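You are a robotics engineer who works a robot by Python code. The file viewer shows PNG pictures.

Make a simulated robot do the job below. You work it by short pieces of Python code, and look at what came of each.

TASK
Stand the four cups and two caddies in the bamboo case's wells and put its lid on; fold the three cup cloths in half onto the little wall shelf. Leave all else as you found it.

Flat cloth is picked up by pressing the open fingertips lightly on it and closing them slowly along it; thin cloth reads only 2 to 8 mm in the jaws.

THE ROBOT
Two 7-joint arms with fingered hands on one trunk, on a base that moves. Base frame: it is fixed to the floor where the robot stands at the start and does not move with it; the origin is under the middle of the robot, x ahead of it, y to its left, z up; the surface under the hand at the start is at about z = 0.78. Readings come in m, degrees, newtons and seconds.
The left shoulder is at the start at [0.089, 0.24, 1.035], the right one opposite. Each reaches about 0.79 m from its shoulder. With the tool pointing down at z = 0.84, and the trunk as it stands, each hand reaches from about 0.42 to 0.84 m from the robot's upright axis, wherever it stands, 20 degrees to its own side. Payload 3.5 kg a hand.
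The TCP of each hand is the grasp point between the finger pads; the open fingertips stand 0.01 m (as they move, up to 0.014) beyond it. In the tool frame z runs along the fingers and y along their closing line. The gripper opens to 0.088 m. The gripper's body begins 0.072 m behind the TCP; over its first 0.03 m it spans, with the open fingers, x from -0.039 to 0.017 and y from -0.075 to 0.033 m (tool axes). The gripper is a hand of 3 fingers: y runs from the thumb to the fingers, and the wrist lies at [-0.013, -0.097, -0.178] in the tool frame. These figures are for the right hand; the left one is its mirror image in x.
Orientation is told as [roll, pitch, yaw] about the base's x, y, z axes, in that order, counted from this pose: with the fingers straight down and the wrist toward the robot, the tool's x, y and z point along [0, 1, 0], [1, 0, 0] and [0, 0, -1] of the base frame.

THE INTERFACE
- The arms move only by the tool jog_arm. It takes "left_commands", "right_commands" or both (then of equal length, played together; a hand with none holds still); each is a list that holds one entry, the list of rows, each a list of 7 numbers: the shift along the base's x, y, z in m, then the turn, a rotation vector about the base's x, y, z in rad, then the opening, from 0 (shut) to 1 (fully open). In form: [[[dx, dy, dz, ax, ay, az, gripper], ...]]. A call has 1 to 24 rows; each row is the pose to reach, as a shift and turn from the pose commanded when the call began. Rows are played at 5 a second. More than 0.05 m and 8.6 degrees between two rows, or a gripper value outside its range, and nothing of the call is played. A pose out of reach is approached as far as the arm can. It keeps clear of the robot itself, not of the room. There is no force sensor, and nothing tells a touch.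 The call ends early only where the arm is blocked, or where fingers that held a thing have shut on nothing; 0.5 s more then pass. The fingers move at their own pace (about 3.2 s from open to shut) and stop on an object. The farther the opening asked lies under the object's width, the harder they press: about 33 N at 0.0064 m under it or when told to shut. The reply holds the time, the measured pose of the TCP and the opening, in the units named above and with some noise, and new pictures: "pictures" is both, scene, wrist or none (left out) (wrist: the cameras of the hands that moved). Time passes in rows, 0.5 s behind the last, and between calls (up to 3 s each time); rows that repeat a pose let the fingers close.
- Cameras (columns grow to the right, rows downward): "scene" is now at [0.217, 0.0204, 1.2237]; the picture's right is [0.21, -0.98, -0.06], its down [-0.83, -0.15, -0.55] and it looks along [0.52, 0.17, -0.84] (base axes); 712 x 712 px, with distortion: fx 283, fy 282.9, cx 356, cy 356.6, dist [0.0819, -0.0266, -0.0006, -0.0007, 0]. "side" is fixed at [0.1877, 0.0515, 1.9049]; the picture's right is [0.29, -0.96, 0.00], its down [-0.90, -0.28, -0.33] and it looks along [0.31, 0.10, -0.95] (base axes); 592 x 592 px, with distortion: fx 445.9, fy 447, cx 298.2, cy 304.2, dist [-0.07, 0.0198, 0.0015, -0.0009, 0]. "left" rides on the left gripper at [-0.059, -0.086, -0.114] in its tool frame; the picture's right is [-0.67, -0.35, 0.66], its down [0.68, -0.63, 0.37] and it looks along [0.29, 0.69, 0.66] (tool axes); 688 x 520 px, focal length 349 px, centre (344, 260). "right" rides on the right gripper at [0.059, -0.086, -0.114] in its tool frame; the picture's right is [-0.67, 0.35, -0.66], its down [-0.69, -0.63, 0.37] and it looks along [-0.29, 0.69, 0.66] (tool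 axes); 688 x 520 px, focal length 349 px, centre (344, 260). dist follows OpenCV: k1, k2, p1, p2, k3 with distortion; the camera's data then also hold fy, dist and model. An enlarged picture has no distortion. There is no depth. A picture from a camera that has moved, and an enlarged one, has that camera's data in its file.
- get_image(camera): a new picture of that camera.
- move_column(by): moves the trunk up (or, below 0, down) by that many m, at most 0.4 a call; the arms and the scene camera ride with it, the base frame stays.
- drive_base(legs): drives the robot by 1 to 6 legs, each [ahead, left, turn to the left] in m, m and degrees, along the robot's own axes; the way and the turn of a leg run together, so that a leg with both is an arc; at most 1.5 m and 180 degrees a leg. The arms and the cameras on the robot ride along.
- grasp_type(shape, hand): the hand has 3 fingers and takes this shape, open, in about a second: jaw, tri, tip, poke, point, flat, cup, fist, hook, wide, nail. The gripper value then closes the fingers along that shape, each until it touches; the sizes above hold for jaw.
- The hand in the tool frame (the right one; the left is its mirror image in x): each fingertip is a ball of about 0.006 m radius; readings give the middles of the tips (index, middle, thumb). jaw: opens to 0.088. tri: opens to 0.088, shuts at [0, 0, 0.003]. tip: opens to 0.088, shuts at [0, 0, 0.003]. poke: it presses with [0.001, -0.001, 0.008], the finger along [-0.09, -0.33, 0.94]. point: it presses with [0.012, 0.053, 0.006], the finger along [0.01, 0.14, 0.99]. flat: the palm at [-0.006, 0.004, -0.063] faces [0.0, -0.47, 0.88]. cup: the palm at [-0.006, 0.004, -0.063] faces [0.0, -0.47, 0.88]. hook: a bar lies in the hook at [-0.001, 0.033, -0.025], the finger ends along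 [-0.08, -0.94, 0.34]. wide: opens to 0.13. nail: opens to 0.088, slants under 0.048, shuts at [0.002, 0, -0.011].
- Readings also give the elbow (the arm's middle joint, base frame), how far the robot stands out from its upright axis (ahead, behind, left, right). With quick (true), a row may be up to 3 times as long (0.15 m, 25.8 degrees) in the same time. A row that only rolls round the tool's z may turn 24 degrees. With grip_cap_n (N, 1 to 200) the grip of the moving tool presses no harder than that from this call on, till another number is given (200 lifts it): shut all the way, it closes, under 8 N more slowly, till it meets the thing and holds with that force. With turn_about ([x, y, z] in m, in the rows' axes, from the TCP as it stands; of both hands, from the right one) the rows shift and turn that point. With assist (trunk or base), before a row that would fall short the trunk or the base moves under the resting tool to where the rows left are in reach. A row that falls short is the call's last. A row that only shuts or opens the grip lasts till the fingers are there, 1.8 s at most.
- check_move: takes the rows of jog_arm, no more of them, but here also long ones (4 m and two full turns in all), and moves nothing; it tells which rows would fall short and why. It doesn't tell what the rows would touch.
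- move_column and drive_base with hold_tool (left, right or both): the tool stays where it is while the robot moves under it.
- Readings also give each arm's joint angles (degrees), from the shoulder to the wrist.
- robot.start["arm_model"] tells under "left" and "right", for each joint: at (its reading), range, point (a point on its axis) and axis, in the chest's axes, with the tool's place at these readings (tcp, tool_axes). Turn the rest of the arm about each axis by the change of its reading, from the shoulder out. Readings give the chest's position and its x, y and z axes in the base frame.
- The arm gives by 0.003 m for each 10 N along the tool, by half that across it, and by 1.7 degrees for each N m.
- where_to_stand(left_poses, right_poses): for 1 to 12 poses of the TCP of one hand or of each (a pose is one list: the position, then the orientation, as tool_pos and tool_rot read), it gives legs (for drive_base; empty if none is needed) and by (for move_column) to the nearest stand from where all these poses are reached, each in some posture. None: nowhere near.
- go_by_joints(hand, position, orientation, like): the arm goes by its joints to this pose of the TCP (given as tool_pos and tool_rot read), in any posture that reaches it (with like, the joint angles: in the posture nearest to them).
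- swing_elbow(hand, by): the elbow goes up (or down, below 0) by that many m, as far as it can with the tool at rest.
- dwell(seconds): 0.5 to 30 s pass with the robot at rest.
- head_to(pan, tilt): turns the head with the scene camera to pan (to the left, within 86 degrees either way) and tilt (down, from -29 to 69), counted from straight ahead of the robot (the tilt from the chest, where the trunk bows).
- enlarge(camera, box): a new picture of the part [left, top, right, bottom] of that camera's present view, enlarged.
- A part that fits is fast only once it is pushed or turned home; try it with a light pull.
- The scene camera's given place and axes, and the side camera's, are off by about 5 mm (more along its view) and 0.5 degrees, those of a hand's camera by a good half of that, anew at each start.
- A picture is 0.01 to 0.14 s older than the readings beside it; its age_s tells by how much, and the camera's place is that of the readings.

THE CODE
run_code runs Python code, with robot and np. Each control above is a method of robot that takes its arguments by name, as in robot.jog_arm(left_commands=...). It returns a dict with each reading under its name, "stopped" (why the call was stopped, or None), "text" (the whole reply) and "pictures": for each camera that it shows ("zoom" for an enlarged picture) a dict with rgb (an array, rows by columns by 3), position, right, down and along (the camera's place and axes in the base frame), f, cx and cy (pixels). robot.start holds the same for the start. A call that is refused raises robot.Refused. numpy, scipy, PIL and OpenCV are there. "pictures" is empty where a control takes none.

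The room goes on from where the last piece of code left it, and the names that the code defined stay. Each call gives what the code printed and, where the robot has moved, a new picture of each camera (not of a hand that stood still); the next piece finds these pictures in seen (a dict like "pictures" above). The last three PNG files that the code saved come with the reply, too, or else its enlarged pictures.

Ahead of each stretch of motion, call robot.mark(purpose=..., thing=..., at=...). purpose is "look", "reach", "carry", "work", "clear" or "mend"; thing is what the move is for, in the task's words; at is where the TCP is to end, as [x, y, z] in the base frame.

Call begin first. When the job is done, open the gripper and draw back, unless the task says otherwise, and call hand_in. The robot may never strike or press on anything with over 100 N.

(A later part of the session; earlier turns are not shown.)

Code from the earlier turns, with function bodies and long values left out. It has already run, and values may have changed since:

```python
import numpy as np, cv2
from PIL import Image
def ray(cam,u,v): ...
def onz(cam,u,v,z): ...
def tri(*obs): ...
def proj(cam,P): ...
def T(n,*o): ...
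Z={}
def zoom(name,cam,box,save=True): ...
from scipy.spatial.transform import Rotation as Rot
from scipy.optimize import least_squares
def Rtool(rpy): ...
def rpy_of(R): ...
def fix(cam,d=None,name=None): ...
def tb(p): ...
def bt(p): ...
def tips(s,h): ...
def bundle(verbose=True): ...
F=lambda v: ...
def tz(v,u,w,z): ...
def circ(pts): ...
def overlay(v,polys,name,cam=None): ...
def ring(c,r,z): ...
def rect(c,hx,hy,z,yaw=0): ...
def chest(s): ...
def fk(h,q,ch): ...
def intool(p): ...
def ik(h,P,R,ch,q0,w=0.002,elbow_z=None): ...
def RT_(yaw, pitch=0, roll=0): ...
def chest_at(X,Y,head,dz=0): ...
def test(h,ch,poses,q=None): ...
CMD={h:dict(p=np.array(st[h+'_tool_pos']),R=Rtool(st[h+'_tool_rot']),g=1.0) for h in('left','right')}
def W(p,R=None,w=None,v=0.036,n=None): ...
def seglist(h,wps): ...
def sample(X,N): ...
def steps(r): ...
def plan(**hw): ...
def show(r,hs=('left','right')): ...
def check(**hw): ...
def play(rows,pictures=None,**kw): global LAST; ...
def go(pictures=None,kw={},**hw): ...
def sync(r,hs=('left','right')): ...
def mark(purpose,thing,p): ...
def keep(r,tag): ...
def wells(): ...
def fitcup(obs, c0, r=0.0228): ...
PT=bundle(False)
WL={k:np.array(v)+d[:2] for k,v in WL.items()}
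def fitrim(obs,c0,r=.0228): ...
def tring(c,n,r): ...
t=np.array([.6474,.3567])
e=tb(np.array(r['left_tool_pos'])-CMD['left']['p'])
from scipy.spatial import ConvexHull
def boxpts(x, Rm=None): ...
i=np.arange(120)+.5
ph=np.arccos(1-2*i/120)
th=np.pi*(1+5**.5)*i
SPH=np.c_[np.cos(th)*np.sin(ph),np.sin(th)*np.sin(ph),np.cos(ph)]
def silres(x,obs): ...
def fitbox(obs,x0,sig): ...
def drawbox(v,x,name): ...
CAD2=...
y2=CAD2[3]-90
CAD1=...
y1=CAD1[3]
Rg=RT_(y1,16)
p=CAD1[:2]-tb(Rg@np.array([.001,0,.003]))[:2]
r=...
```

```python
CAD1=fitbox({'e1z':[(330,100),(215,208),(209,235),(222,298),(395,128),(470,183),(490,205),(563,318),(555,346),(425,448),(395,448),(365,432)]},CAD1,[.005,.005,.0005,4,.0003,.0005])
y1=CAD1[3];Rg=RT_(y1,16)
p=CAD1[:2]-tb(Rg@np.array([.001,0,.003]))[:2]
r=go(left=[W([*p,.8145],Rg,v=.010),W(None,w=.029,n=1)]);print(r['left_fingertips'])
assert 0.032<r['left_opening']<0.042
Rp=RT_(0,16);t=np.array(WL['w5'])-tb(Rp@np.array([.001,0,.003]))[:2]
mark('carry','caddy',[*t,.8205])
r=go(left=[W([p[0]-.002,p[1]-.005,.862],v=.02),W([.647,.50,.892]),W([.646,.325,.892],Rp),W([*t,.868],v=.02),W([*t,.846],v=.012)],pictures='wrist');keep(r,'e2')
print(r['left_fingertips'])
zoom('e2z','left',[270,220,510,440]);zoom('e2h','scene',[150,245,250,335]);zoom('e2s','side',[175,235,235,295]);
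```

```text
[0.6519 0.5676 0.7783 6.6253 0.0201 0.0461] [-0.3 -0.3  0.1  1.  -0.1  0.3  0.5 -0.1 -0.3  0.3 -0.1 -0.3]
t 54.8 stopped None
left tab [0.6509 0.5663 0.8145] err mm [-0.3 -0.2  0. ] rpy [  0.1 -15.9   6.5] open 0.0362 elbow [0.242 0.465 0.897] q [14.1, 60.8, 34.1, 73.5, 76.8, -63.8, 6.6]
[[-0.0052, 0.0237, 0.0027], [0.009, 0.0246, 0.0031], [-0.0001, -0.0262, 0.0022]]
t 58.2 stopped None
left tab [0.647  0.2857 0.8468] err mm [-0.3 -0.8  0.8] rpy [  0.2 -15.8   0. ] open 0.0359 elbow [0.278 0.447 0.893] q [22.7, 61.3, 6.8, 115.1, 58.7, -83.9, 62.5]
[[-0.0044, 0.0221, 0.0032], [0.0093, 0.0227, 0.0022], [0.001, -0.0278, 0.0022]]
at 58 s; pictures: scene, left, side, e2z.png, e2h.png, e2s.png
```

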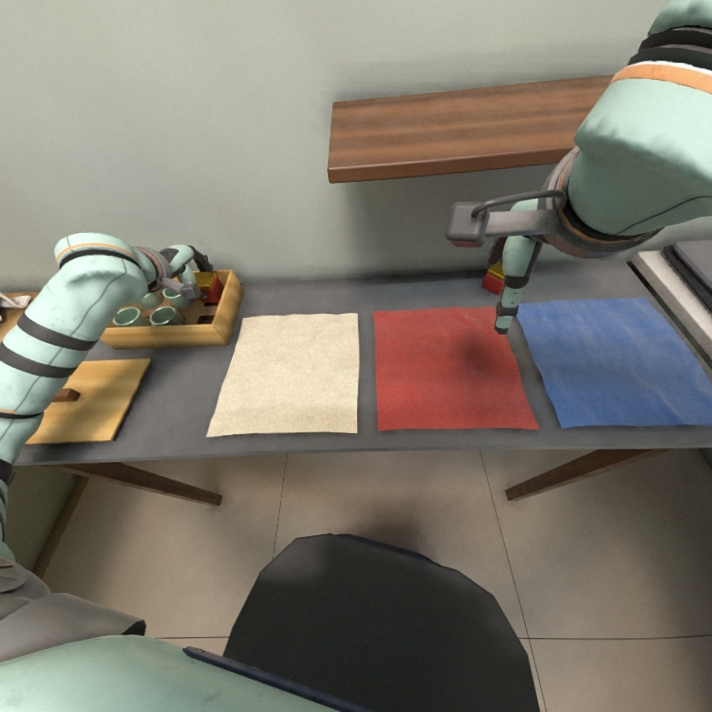

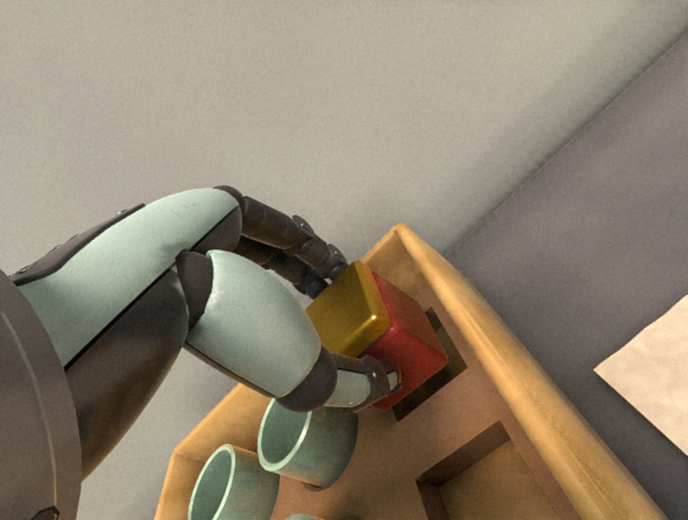

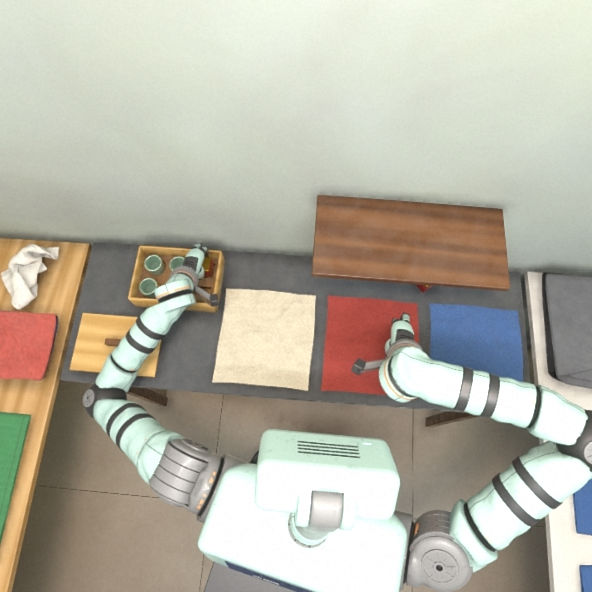

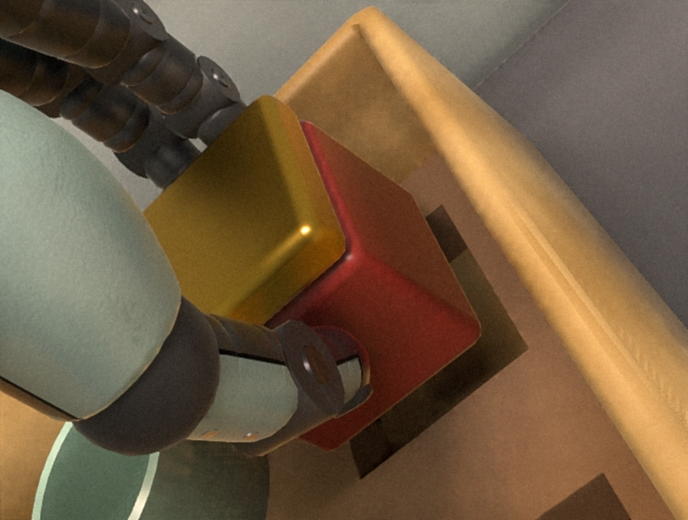

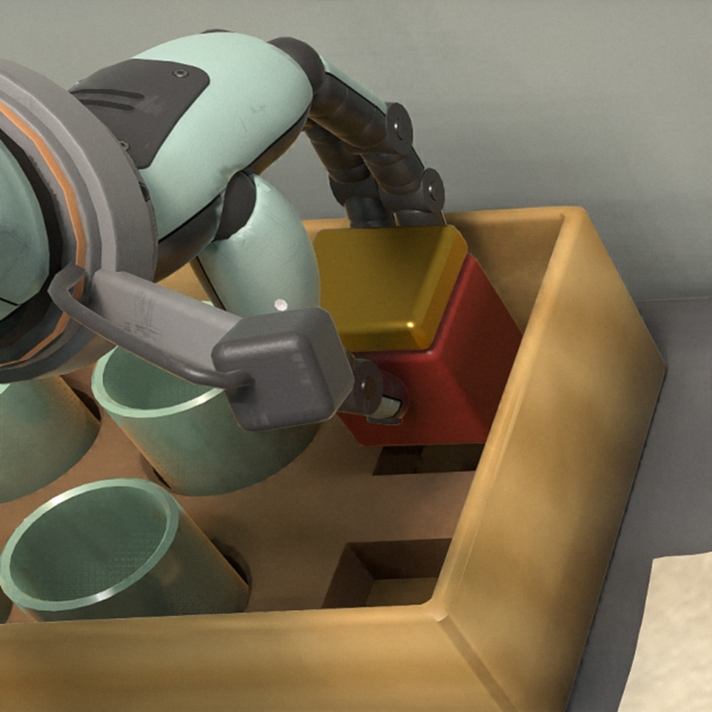

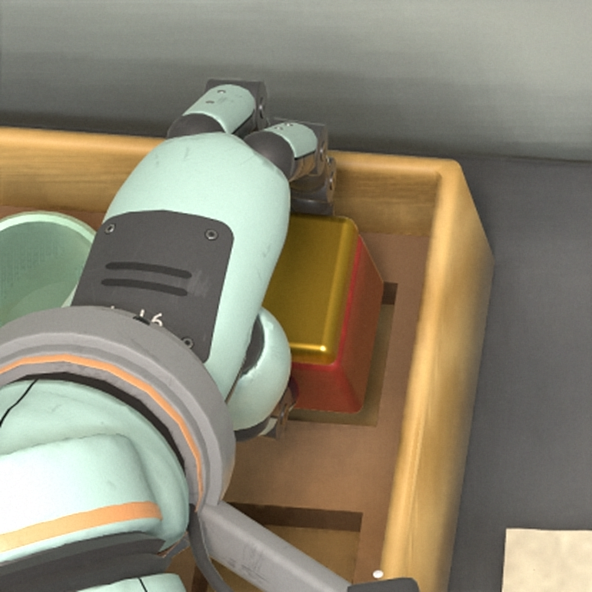

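```python
x=fitbox({'e2z':[(250,103),(155,203),(320,130),(395,181),(415,200),(476,312),(468,345),(342,442),(305,439)],'e2h':[(335,229),(440,225),(478,265),(515,325),(370,446),(475,443),(338,415)],'e2s':[(295,214),(345,216),(365,245),(381,275),(383,295),(363,400),(305,409),(350,412)]},[.645,.287,.81,0,.0197,.0457,0,0],[.005,.005,.003,4,.0003,.0005,6,6])
for v in('e2z','e2h','e2s'): drawbox(v,x,v+'.png')
print('well hand',[tz('e2z',*q,.8014) for q in[(442,204),(528,349),(361,480)]])
print('well scene',[tz('e2h',*q,.8014) for q in[(372,475),(347,543)]],'side',[tz('e2s',*q,.8014) for q in[(397,283),(377,426)]],WL['w5'])
print('inner corner top',tb(tri((F('e2z'),357,24),(F('e2h'),563,216),(F('e2s'),440,176))[0]))
```

```text
[ 0.6454  0.2862  0.8133 -1.7813  0.0194  0.0454 -1.0654 -2.1433] [ 0.9  0.3  0.8  0.8  0.2  0.6 -1.3 -1.3 -0.6 -0.7 -1.  -0.3 -0.9  0.8  1.   0.8 -0.1  0.7 -0.1 -0.  -0.4 -0.7  0.5  0.1]
well hand [array([0.6708, 0.266 , 0.8014]), array([0.6283, 0.2661, 0.8014]), array([0.6281, 0.309 , 0.8014])]
well scene [array([0.6263, 0.3089, 0.8014]), array([0.601 , 0.3085, 0.8014])] side [array([0.6698, 0.267 , 0.8014]), array([0.6272, 0.2664, 0.8014])] [0.6481 0.2875]
inner corner top [0.684  0.2499 0.8421]
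at 58 s; pictures: e2z.png, e2h.png, e2s.png
```

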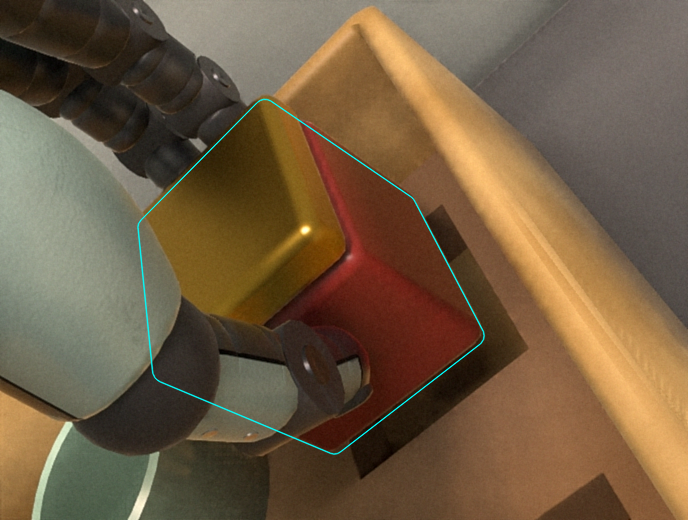

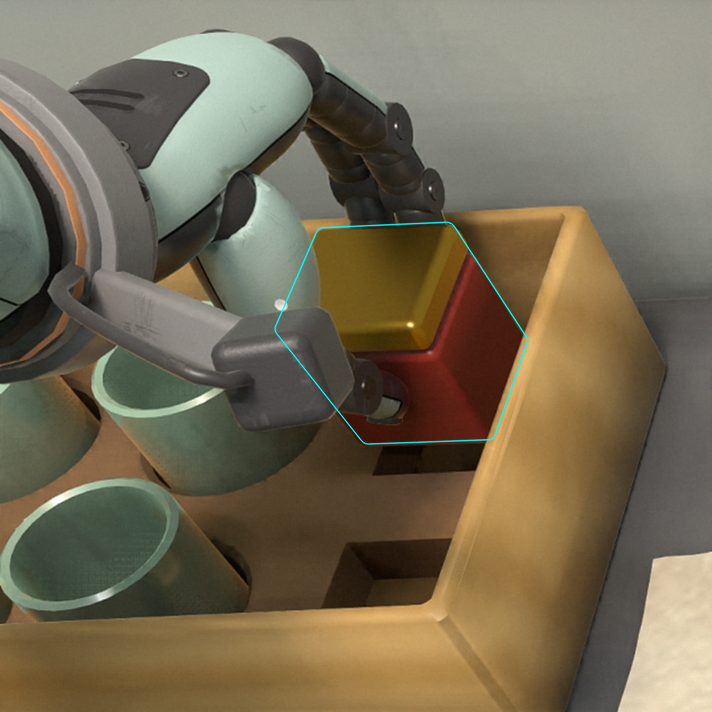

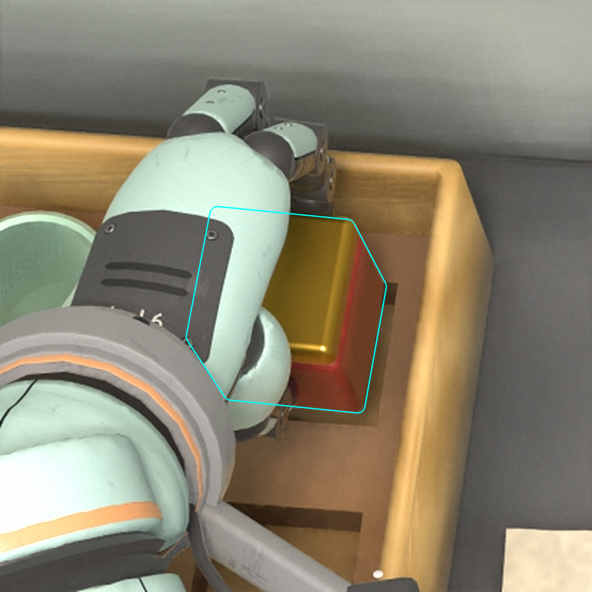

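```python
OB={'e2z':[(250,103),(155,203),(320,130),(395,181),(415,200),(476,312),(468,345),(342,442),(305,439)],'e2h':[(335,229),(440,225),(478,265),(515,325),(370,446),(475,443),(338,415)],'e2s':[(295,214),(345,216),(365,245),(381,275),(383,295),(363,400),(305,409),(350,412)]}
for v in OB: fitbox({v:OB[v]},[.6454,.2862,.8115,-1,.0196,.0455,0,0],[.005,.005,.001,3,.0003,.0005,3,3])
```

```text
[ 0.6478  0.2867  0.812  -1.3017  0.0198  0.0455 -1.2034 -1.0605] [ 0.2 -0.2 -0.1  0.1 -0.1  0.2  0.2 -0.3  0.2]
[ 0.6458  0.2877  0.8115 -1.4258  0.0194  0.0455 -0.3035 -0.8214] [ 0.   0.  -0.1 -0.  -0.   0.  -0.1]
[ 0.6461  0.2873  0.8115 -1.6543  0.0196  0.0454 -0.9998 -1.7573] [-0.5  0.3  0.1  0.2  0.  -0.3  0.2 -0.2]
at 58 s; pictures: none, as the robot has not moved
```

```python
t=tb(CMD['left']['p'])[:2]+[.0019,.0005]
r=go(left=[W([*t,.839],RT_(1.4,16),n=2),W([*t,.8203],v=.005)])
e=tb(np.array(r['left_tool_pos'])-CMD['left']['p']);print(r['left_fingertips']);assert abs(e[2])<.0025
mark('clear','caddy',[*t,.86])
r=go(left=[W([t[0]-.0035,t[1],.8205],w=.044,n=2),W(None,n=1)],pictures='wrist');keep(r,'e3');print(r['left_fingertips'])
zoom('e3h','scene',[150,245,250,335]);zoom('e3s','side',[175,235,235,295]);
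```

```text
t 59.7 stopped None
left tab [0.6486 0.2864 0.8228] err mm [-0.6 -0.6  2.5] rpy [  0.2 -16.7   1.5] open 0.0359 elbow [0.271 0.441 0.878] q [21.3, 58.3, 5.1, 114.1, 52.5, -80.8, 62.5]
[[-0.0044, 0.0221, 0.0032], [0.0093, 0.0227, 0.0022], [0.0002, -0.0259, 0.0015]]
t 61.2 stopped None
left tab [0.6449 0.2862 0.8208] err mm [-0.7 -0.8  0.3] rpy [  0.1 -16.3   1.4] open 0.0429 elbow [0.269 0.442 0.878] q [20.6, 58.4, 5.4, 114.8, 52.9, -81.1, 62.8]
[[-0.0046, 0.0275, 0.0022], [0.0098, 0.0274, 0.0028], [0.0005, -0.0301, 0.0023]]
at 61 s; pictures: scene, left, side, e3h.png, e3s.png
```

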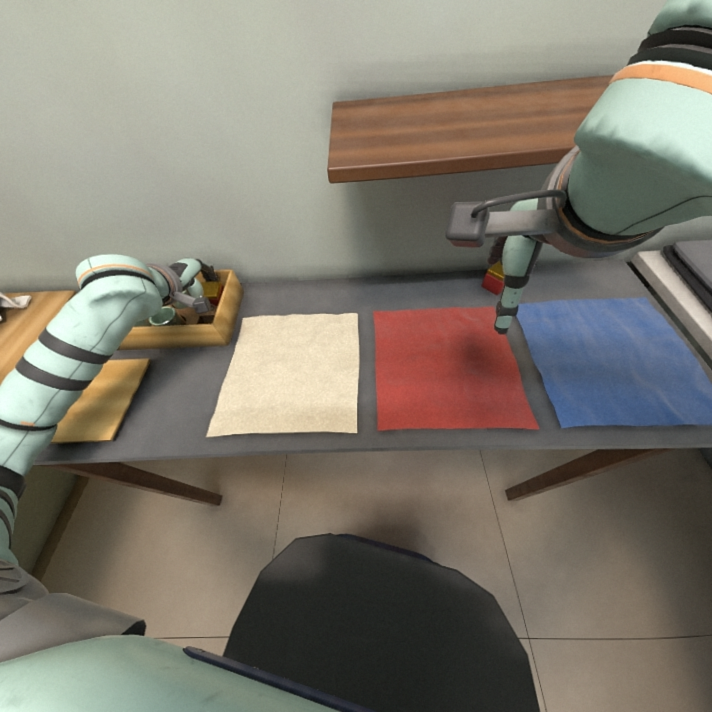

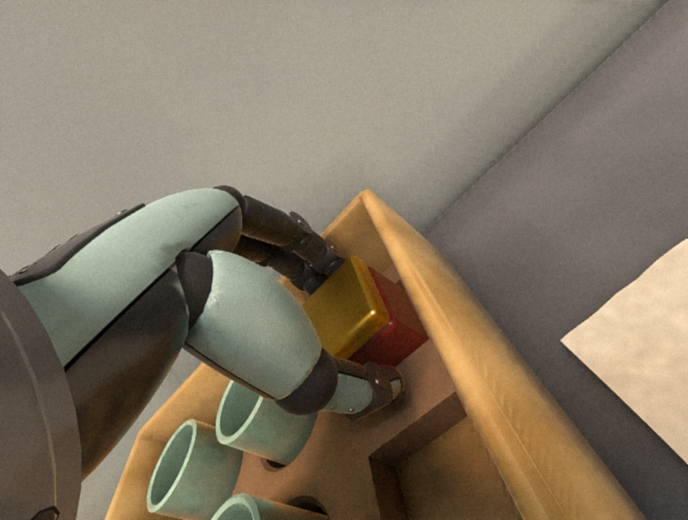

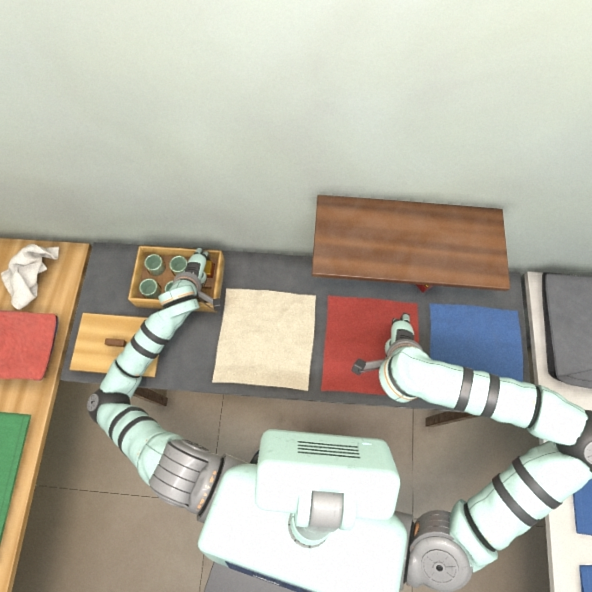

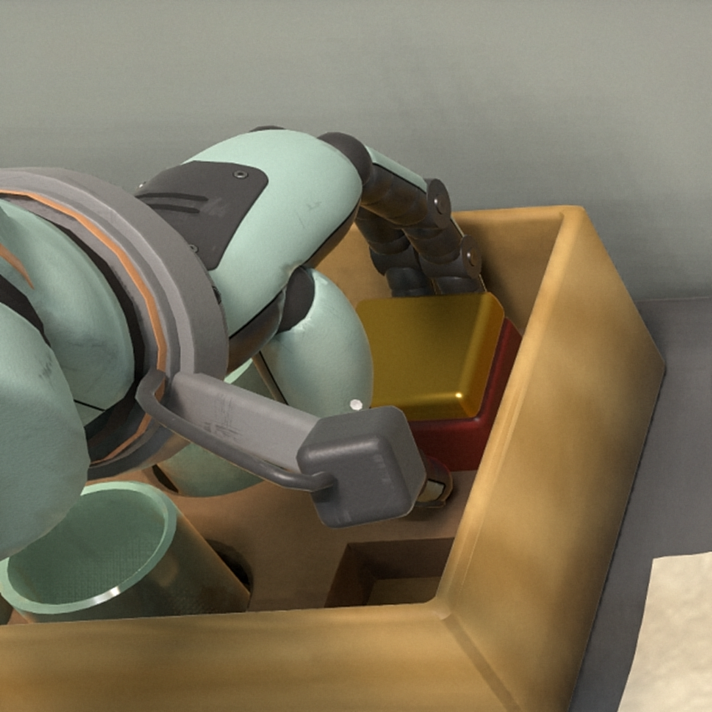

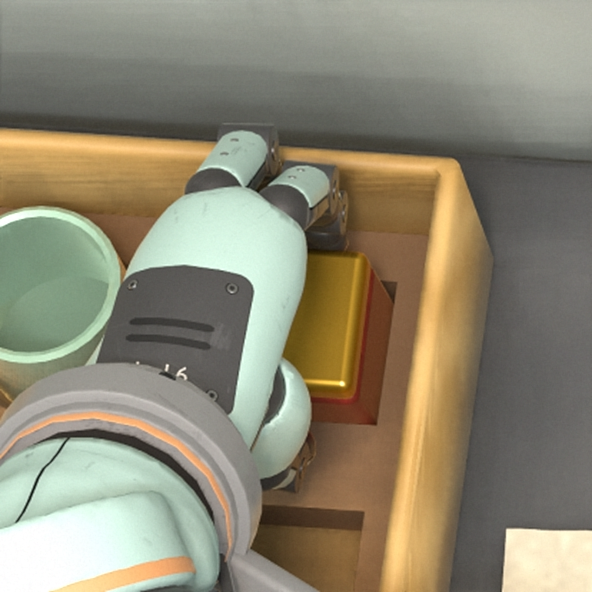

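```python
y2=CAD2[3]-90;Rg=RT_(y2,16)
p=CAD2[:2]-tb(Rg@np.array([.001,0,.003]))[:2]
pr=tb(CMD['right']['p'])
wl=[W([t[0]-.001,t[1],.86],v=.014),W([.64,.235,.872],RT_(-8,16),w=.052),W([.635,.06,.85],RT_(-35,16),w=.06),W([.655,-.26,.843],Rg,v=.04),W([*p,.838],v=.02)]
wr=[W(pr),W(pr),W([.42,-.20,1.005],v=.05),W([.40,-.255,1.01],v=.05),W([.40,-.255,1.01])]
check(left=wl,right=wr)
mark('reach','caddy',[*p,.8145])
r=go(left=wl,right=wr,pictures='wrist');keep(r,'f1')
zoom('f1z','left',[290,250,520,450]);drawbox('f1z',CAD2,'f1z.png')
zoom('f1s','side',[124,228,232,336]);
```

```text
rows 22
every row is in reach
left fingertips at the last pose, as now bent (base frame): [[0.735, -0.165, 0.843], [0.744, -0.153, 0.843], [0.694, -0.128, 0.828]]
right fingertips at the last pose, as now bent (base frame): [[0.494, -0.156, 1.009], [0.495, -0.17, 1.008], [0.395, -0.161, 1.01]]
t 66.7 stopped None
left tab [ 0.6658 -0.3002  0.8379] err mm [-0.4 -0.6 -0.1] rpy [  0.2 -15.9 -48.6] open 0.0581 elbow [0.41  0.049 0.961] q [89.6, 2.4, -36.6, 42.0, 49.3, -54.7, 28.1]
right tab [ 0.399  -0.2557  1.0111] err mm [-1.  -0.7  1.1] rpy [  0.    0.2 -12.7] open 0.0877 elbow [ 0.164 -0.5    1.196] q [130.3, 82.4, -82.5, 136.6, -123.9, 97.1, -125.0]
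at 67 s; pictures: scene, right, left, side, f1z.png, f1s.png
```

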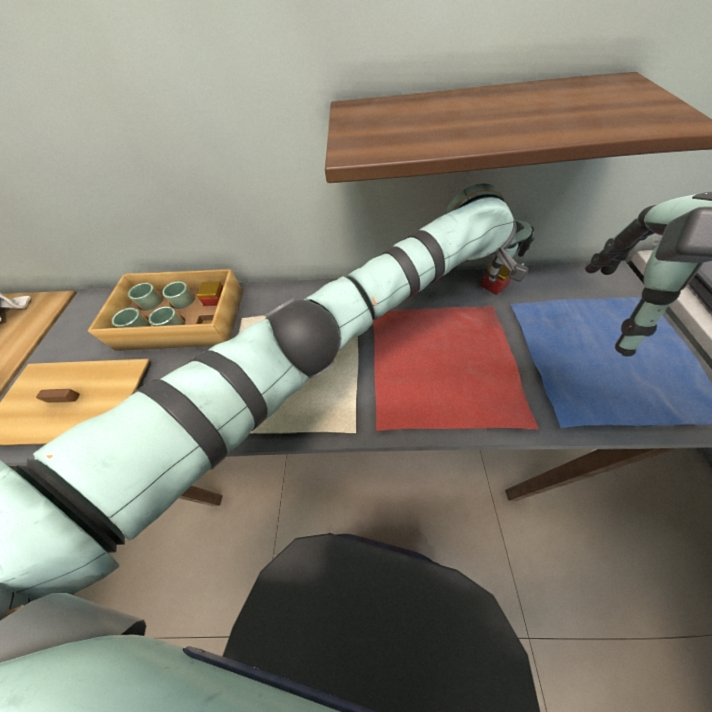

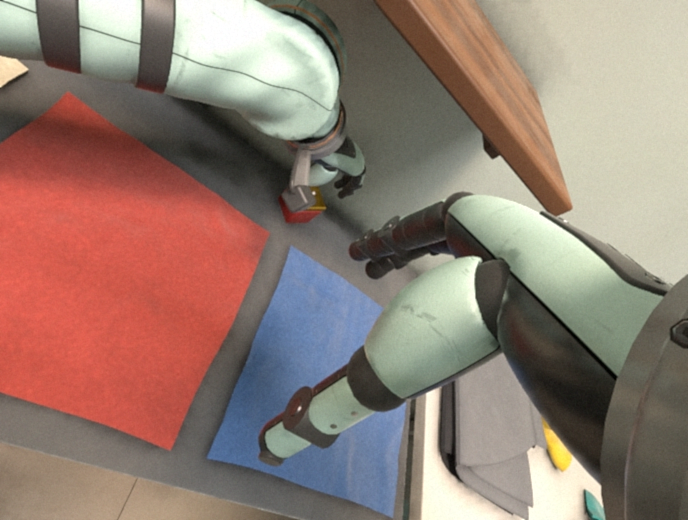

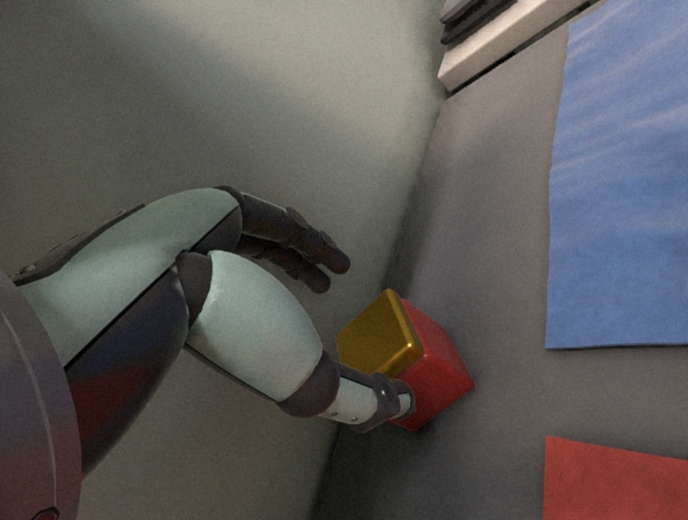

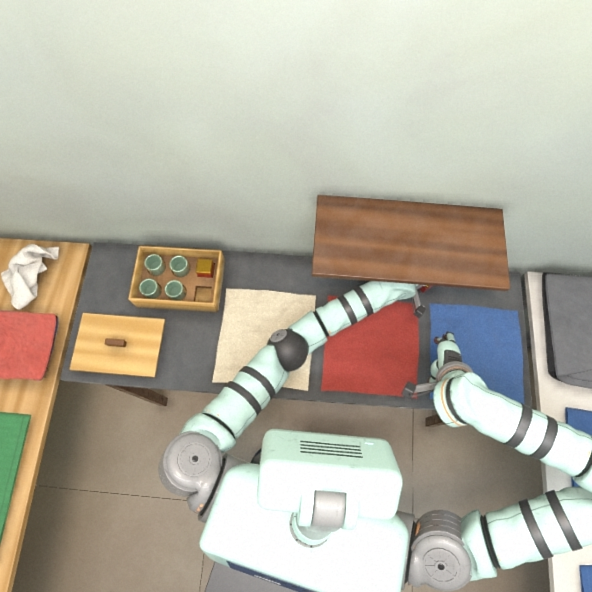

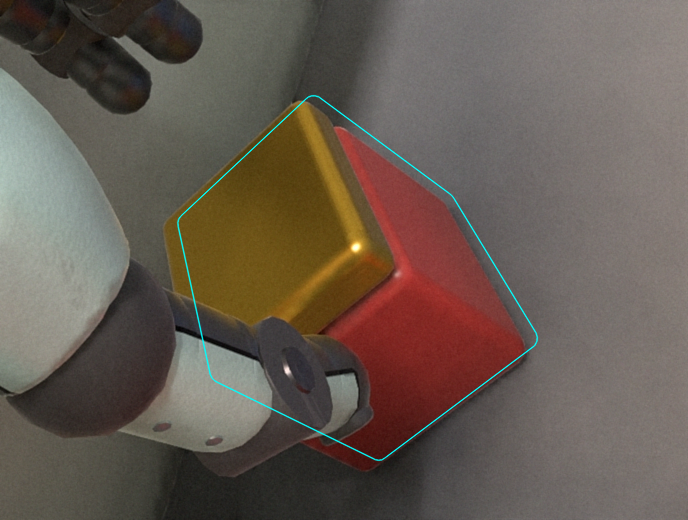

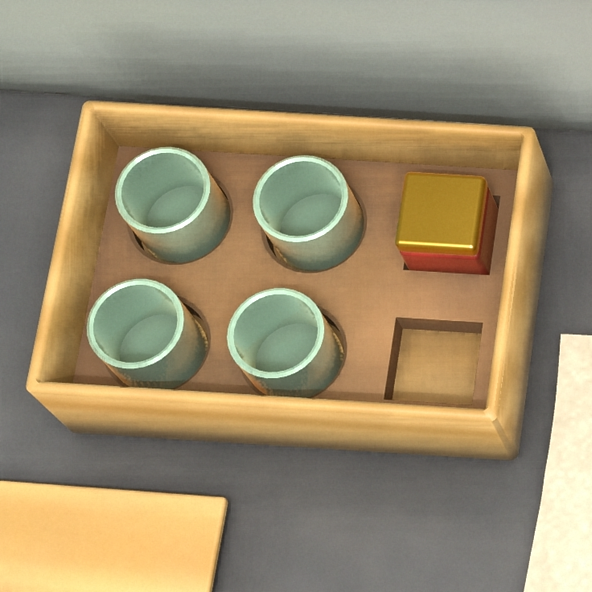

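```python
zoom('f1r','right',[430,90,560,200])
CAD2=fitbox({'f1z':[(290,106),(172,213),(165,235),(177,288),(352,133),(432,192),(450,212),(521,335),(515,364),(382,462),(358,468),(310,444)]},CAD2,[.005,.005,.0005,4,.0003,.0005])
cs=[tz('f1s',*q,.8014) for q in[(396,317),(483,322),(384,399)]];print(cs,'old',[tz('d1s',*q,.8014) for q in[(395,319),(482,324),(383,401)]])
print('case corners',[tz('f1s',*q,.84) for q in[(84,101),(534,127),(494,419),(27,387)]],[tz('d1s',*q,.84) for q in[(86,99),(536,130),(491,422),(24,385)]])
o,d=ray(F('f1_right'),492,158);o=tb(o);d=tb(d);print([o+d*(x-o[0])/d[0] for x in(.65,.70,.728)])
```

```text
[ 0.6692 -0.2977  0.779  40.5811  0.0199  0.0457] [ 0.2  0.5  0.1 -0.3  0.1 -0.  -0.1 -0.1  0.1  0.3  0.1 -0.1]
[array([0.6026, 0.3089, 0.8014]), array([0.6036, 0.2661, 0.8014]), array([0.5599, 0.3081, 0.8014])] old [array([0.6016, 0.3092, 0.8014]), array([0.6025, 0.2664, 0.8014]), array([0.5589, 0.3084, 0.8014])]
case corners [array([0.6878, 0.4675, 0.84  ]), array([0.6921, 0.247 , 0.84  ]), array([0.5416, 0.2449, 0.84  ]), array([0.5393, 0.4648, 0.84  ])] [array([0.6889, 0.4668, 0.84  ]), array([0.6906, 0.2458, 0.84  ]), array([0.54  , 0.2461, 0.84  ]), array([0.5402, 0.4664, 0.84  ])]
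[array([ 0.65  , -0.3835,  1.0283]), array([ 0.7   , -0.4155,  1.0131]), array([ 0.728 , -0.4334,  1.0046])]
at 67 s; pictures: f1r.png
```

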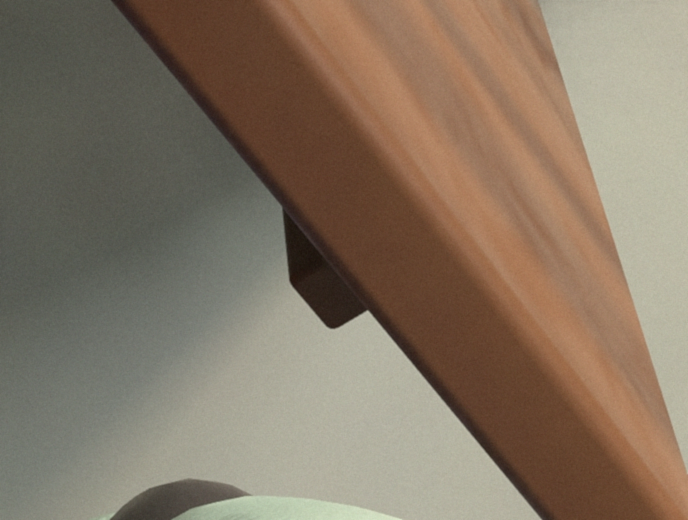

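```python
WL['w6']=np.array([.5818,.2871])
y2=CAD2[3]-90;Rg=RT_(y2,16)
p=CAD2[:2]-tb(Rg@np.array([.001,0,.003]))[:2]
r=go(left=[W([*p,.815],Rg,v=.010),W(None,w=.029,n=1)]);print(r['left_fingertips'])
assert 0.032<r['left_opening']<0.042
Rp=RT_(-89.2,16);t=np.array(WL['w6'])-tb(Rp@np.array([.001,-.002,.003]))[:2]
mark('carry','caddy',[*t,.8225])
wl=[W([p[0]-.006,p[1]+.006,.828],v=.008),W([.61,-.15,.836],RT_(-55,16),v=.042),W([.59,.02,.856],RT_(-72,16),v=.042),W([.582,.19,.894],RT_(-86,16),v=.042),W([t[0],t[1]-.012,.89],Rp),W([*t,.868],v=.02),W([*t,.847],v=.012)]
check(left=wl)
r=go(left=wl,pictures='wrist');keep(r,'f2')
print(r['left_fingertips'])
zoom('f2z','left',[270,220,510,440]);zoom('f2h','scene',[140,265,240,355]);zoom('f2s','side',[170,258,230,318]);
```

```text
t 68.9 stopped None
left tab [ 0.6675 -0.2984  0.8154] err mm [-0.4 -0.7  0.4] rpy [  0.2 -15.8 -49.1] open 0.037 elbow [0.407 0.048 0.954] q [88.4, 1.7, -37.1, 39.4, 48.9, -50.8, 24.9]
[[-0.0053, 0.0243, 0.0025], [0.0091, 0.0247, 0.0033], [-0.0002, -0.0238, 0.0018]]
rows 23
every row is in reach
left fingertips at the last pose, as now bent (base frame): [[0.504, 0.383, 0.851], [0.518, 0.385, 0.851], [0.498, 0.429, 0.839]]
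t 74.5 stopped None
left tab [0.5812 0.2854 0.8473] err mm [ 0.4 -0.6  0.3] rpy [ -0.3 -15.9 -89. ] open 0.0359 elbow [0.307 0.453 0.941] q [31.3, 69.8, 3.1, 79.5, 152.7, -107.9, -38.0]
[[-0.0049, 0.0236, 0.0042], [0.0091, 0.0247, 0.0033], [0.0005, -0.0251, 0.0025]]
at 74 s; pictures: scene, left, side, f2z.png, f2h.png, f2s.png
```

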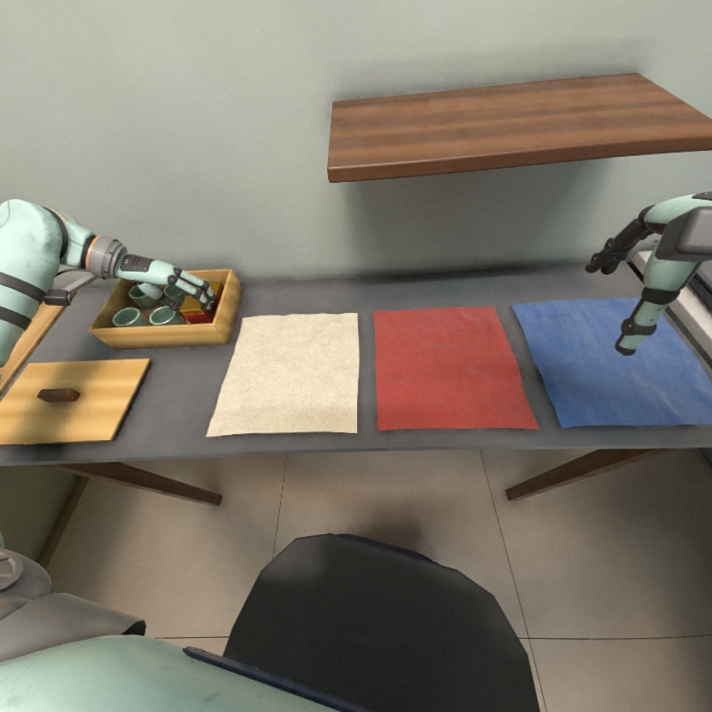

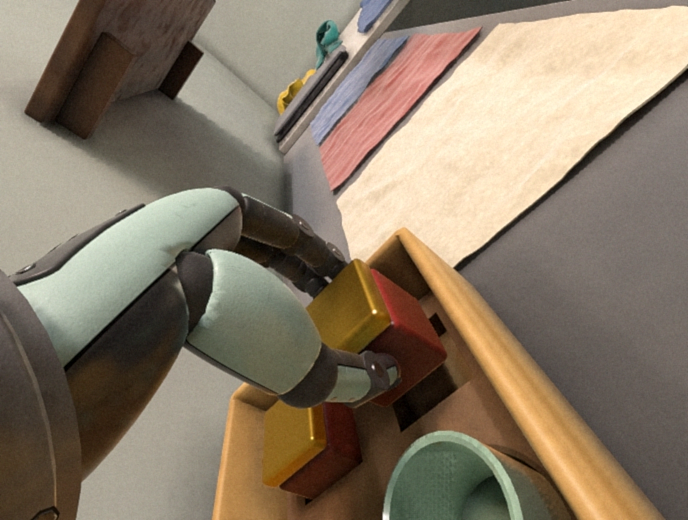

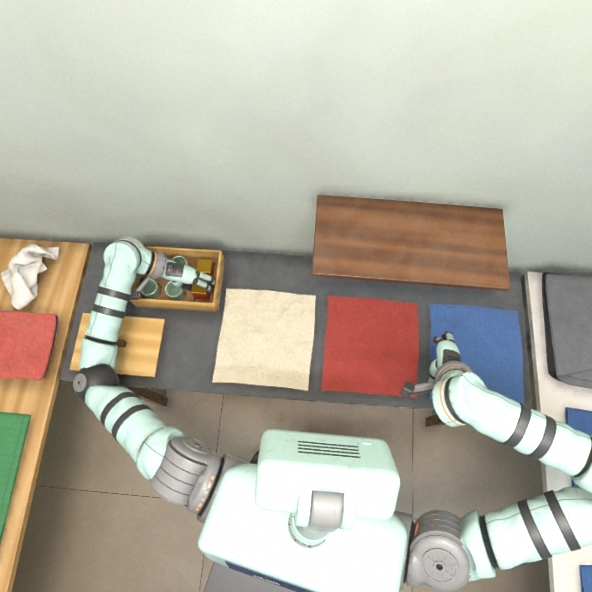

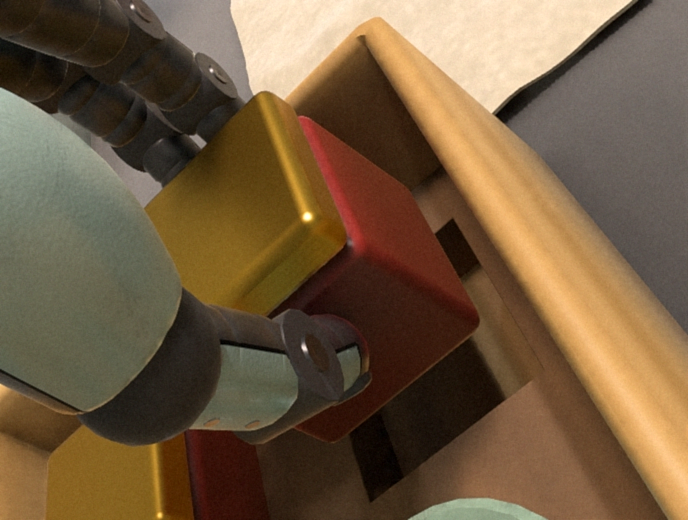

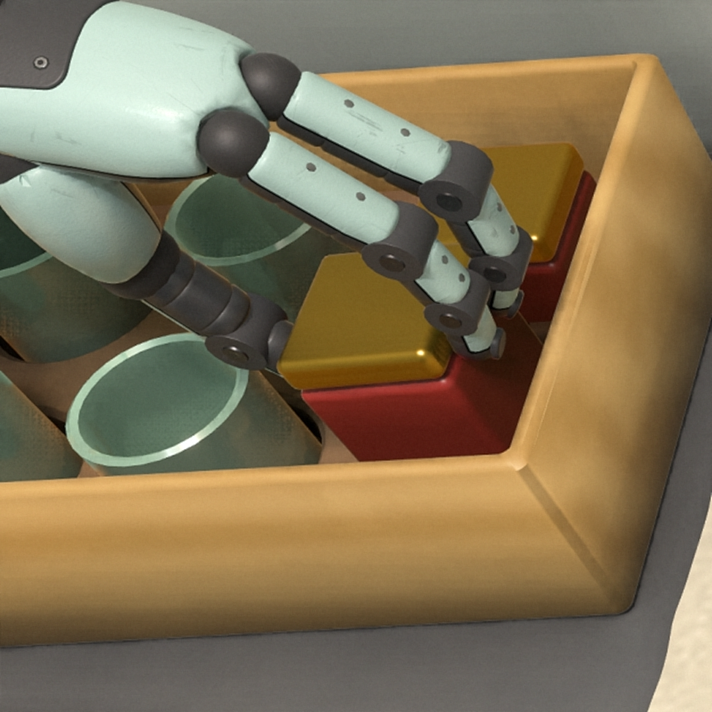

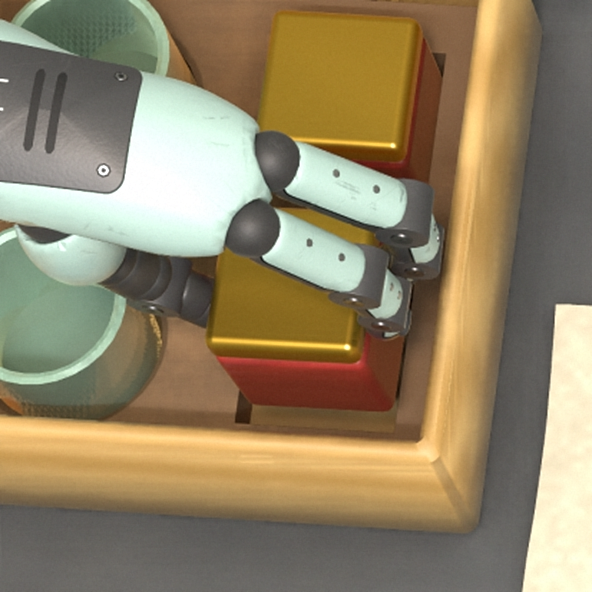

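```python
OB={'f2z':[(250,101),(155,197),(318,123),(392,175),(415,197),(475,307),(468,337),(342,437),(305,434)],'f2s':[(217,265),(208,335),(221,364),(244,395),(260,403),(385,411),(399,385),(404,345)]}
for v in OB: x=fitbox({v:OB[v]},[.581,.2855,.8118,.8,.0197,.0455,0,0],[.005,.005,.001,3,.0003,.0005,3,3])
w=[tz('f2z',*q,.8014) for q in[(453,218),(533,380),(370,503)]];print('hand',w,(w[0]+w[2])/2)
w=[tz('f2s',*q,.8014) for q in[(235,422),(395,431)]];print('side',w)
print('cad1 top',tb(tri((F('f2s'),398,145),(F('f2h'),538,240),(F('f2_left'),314,440))[0]))
```

```text
[ 0.582   0.2839  0.8122  0.0248  0.0199  0.0455 -0.3923  0.9135] [-0.   0.  -0.1  0.2 -0.   0.1 -0.  -0.1  0.2]
[ 0.582   0.2831  0.8118  0.8185  0.0199  0.0456 -1.8567 -0.7358] [ 0.3 -0.1 -0.   0.1 -0.2  0.1  0.2  0. ]
hand [array([0.5611, 0.2666, 0.8014]), array([0.5633, 0.3095, 0.8014]), array([0.6036, 0.3101, 0.8014])] [0.5824 0.2883 0.8014]
side [array([0.5599, 0.308 , 0.8014]), array([0.5609, 0.2651, 0.8014])]
cad1 top [0.6496 0.2826 0.8062]
at 74 s; pictures: none, as the robot has not moved
```

```python
print('cad1 top',[tz('f2s',*q,.832) for q in[(275,12),(420,20),(407,152)]])
t=tb(CMD['left']['p'])[:2]+[.0002,.0040]
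r=go(left=[W([*t,.841],n=2),W([*t,.8222],v=.005)])
e=tb(np.array(r['left_tool_pos'])-CMD['left']['p']);print(r['left_fingertips']);assert abs(e[2])<.003
mark('clear','caddy',[*t,.86])
r=go(left=[W([t[0],t[1]+.0008,.8228],w=.043,n=2),W(None,n=1)],pictures='wrist');keep(r,'f3');print(r['left_fingertips'])
zoom('f3h','scene',[140,265,240,355]);zoom('f3s','side',[170,258,230,318]);zoom('f3lid','scene',[20,370,100,420]);
```

```text
cad1 top [array([0.6663, 0.3073, 0.832 ]), array([0.6672, 0.2682, 0.832 ]), array([0.6288, 0.2662, 0.832 ])]
t 75.9 stopped None
left tab [0.5811 0.2892 0.8224] err mm [ 0.1 -0.7  0.2] rpy [ -0.3 -16.  -89. ] open 0.0356 elbow [0.305 0.45  0.929] q [30.2, 67.5, 3.0, 77.8, 150.7, -107.7, -40.9]
[[-0.0049, 0.0236, 0.0042], [0.0091, 0.0247, 0.0033], [0.0005, -0.0251, 0.0025]]
t 77.1 stopped None
left tab [0.5814 0.2898 0.8236] err mm [ 0.3 -1.   0.8] rpy [ -0.3 -15.8 -89. ] open 0.041 elbow [0.305 0.451 0.93 ] q [30.4, 67.7, 2.9, 77.8, 150.7, -107.8, -40.8]
[[-0.0046, 0.028, 0.0038], [0.0093, 0.0272, 0.0032], [-0.0005, -0.0268, 0.0033]]
at 77 s; pictures: scene, left, side, f3h.png, f3s.png, f3lid.png
```

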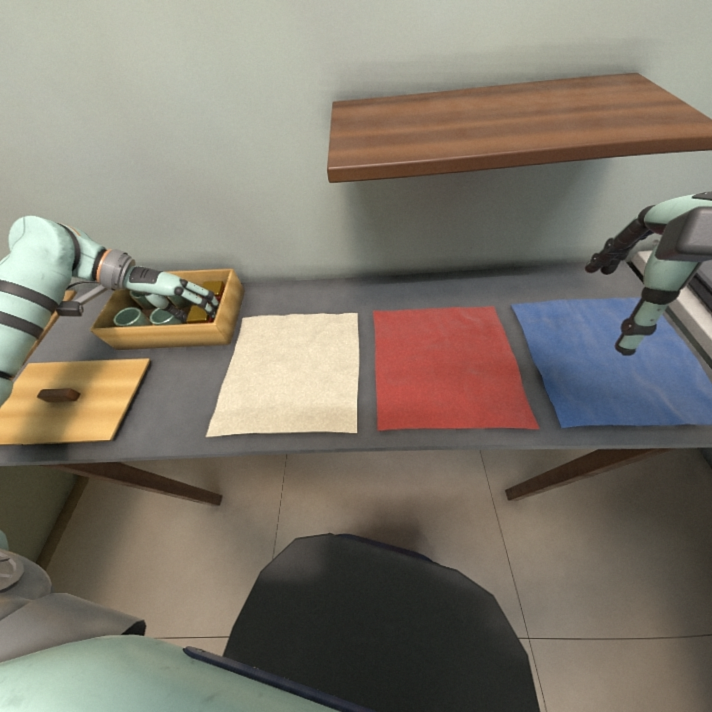

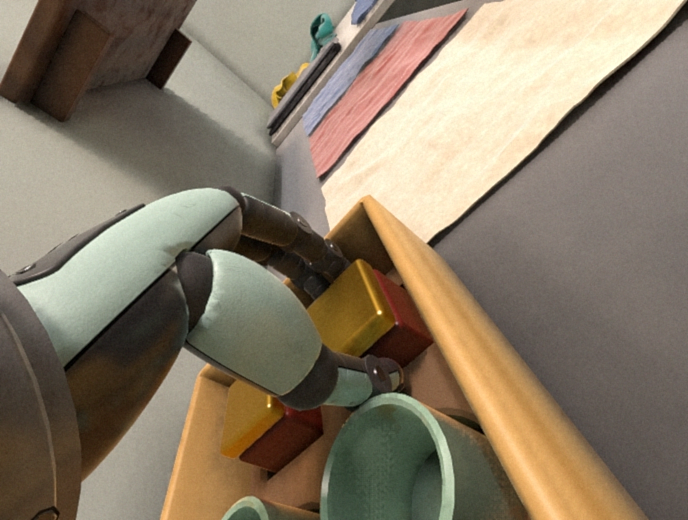

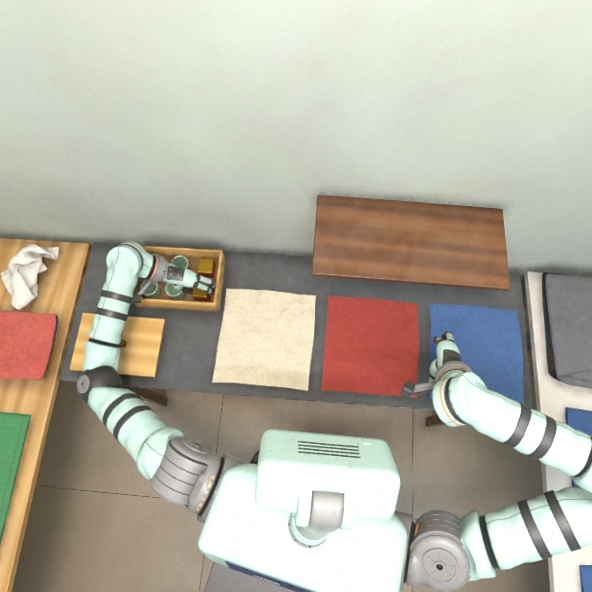

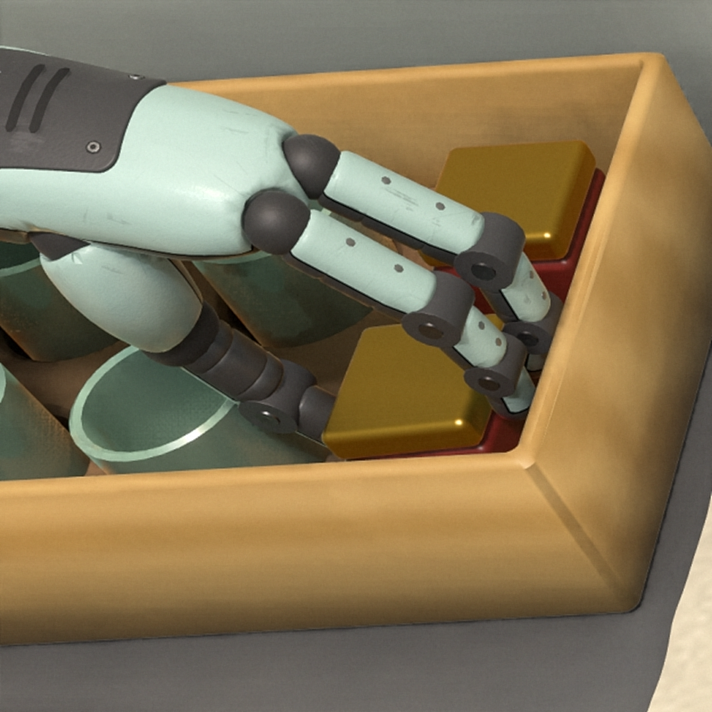

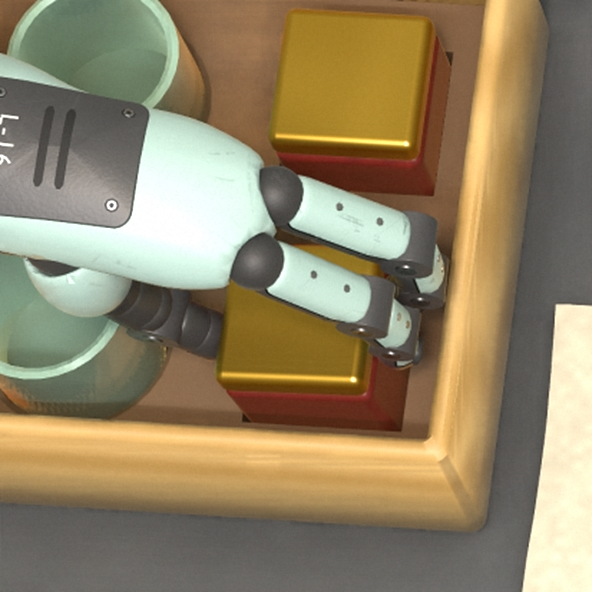

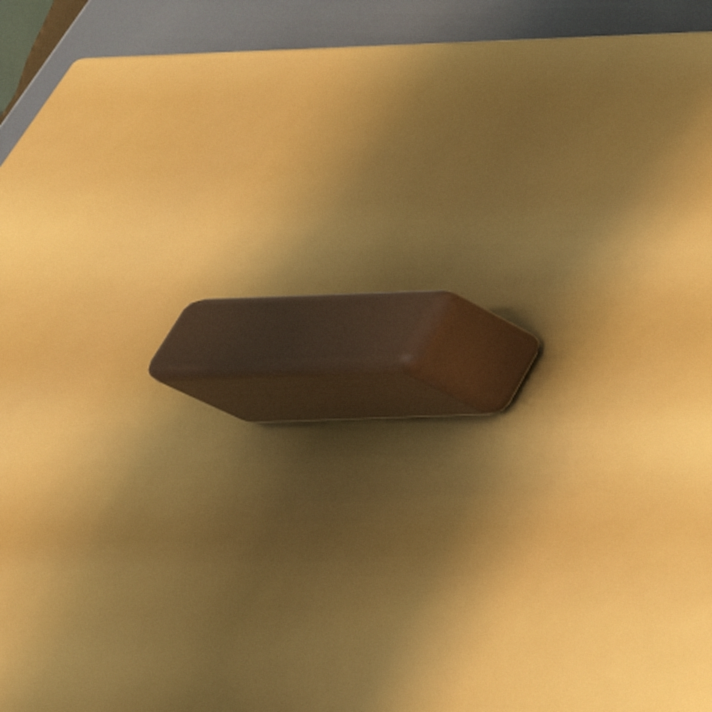

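```python
LIDC=np.mean([tb(PT[k]) for k in('lidBR','lidBL','lidFR','lidFL')],axis=0);print(LIDC,[tb(PT[k]) for k in('lidBR','lidBL','lidFR','lidFL')])
p=LIDC[:2]-[0,.001]
wl=[W([t[0],t[1]+.0012,.845],v=.008),W([t[0]-.004,t[1]+.004,.866],v=.02),W([.50,.39,.875],RT_(-45,8)),W([p[0]+.004,p[1]-.006,.85],RT_(-4,0),w=.038),W([*p,.828],RT_(0,0),v=.015)]
check(left=wl)
mark('reach','lid',[*p,.803])
r=go(left=wl,pictures='wrist');keep(r,'g1')
zoom('g1z','left',[290,250,520,450]);zoom('g1s','side',[124,228,232,336]);zoom('g1h','scene',[70,230,250,370]);
```

```text
[0.431  0.4886 0.7906] [array([0.5071, 0.3784, 0.7904]), array([0.5056, 0.6002, 0.7911]), array([0.3562, 0.3768, 0.7902]), array([0.3551, 0.599 , 0.7906])]
rows 22
every row is in reach
left fingertips at the last pose, as now bent (base frame): [[0.341, 0.572, 0.824], [0.337, 0.585, 0.825], [0.286, 0.564, 0.825]]
t 82.2 stopped None
left tab [0.4313 0.4868 0.8281] err mm [ 0.3 -0.8  0.1] rpy [-0.1  0.2  0.1] open 0.0381 elbow [0.051 0.493 0.953] q [-34.3, 55.3, 56.2, 118.8, 95.7, -77.6, 26.9]
at 82 s; pictures: scene, left, side, g1z.png, g1s.png, g1h.png
```

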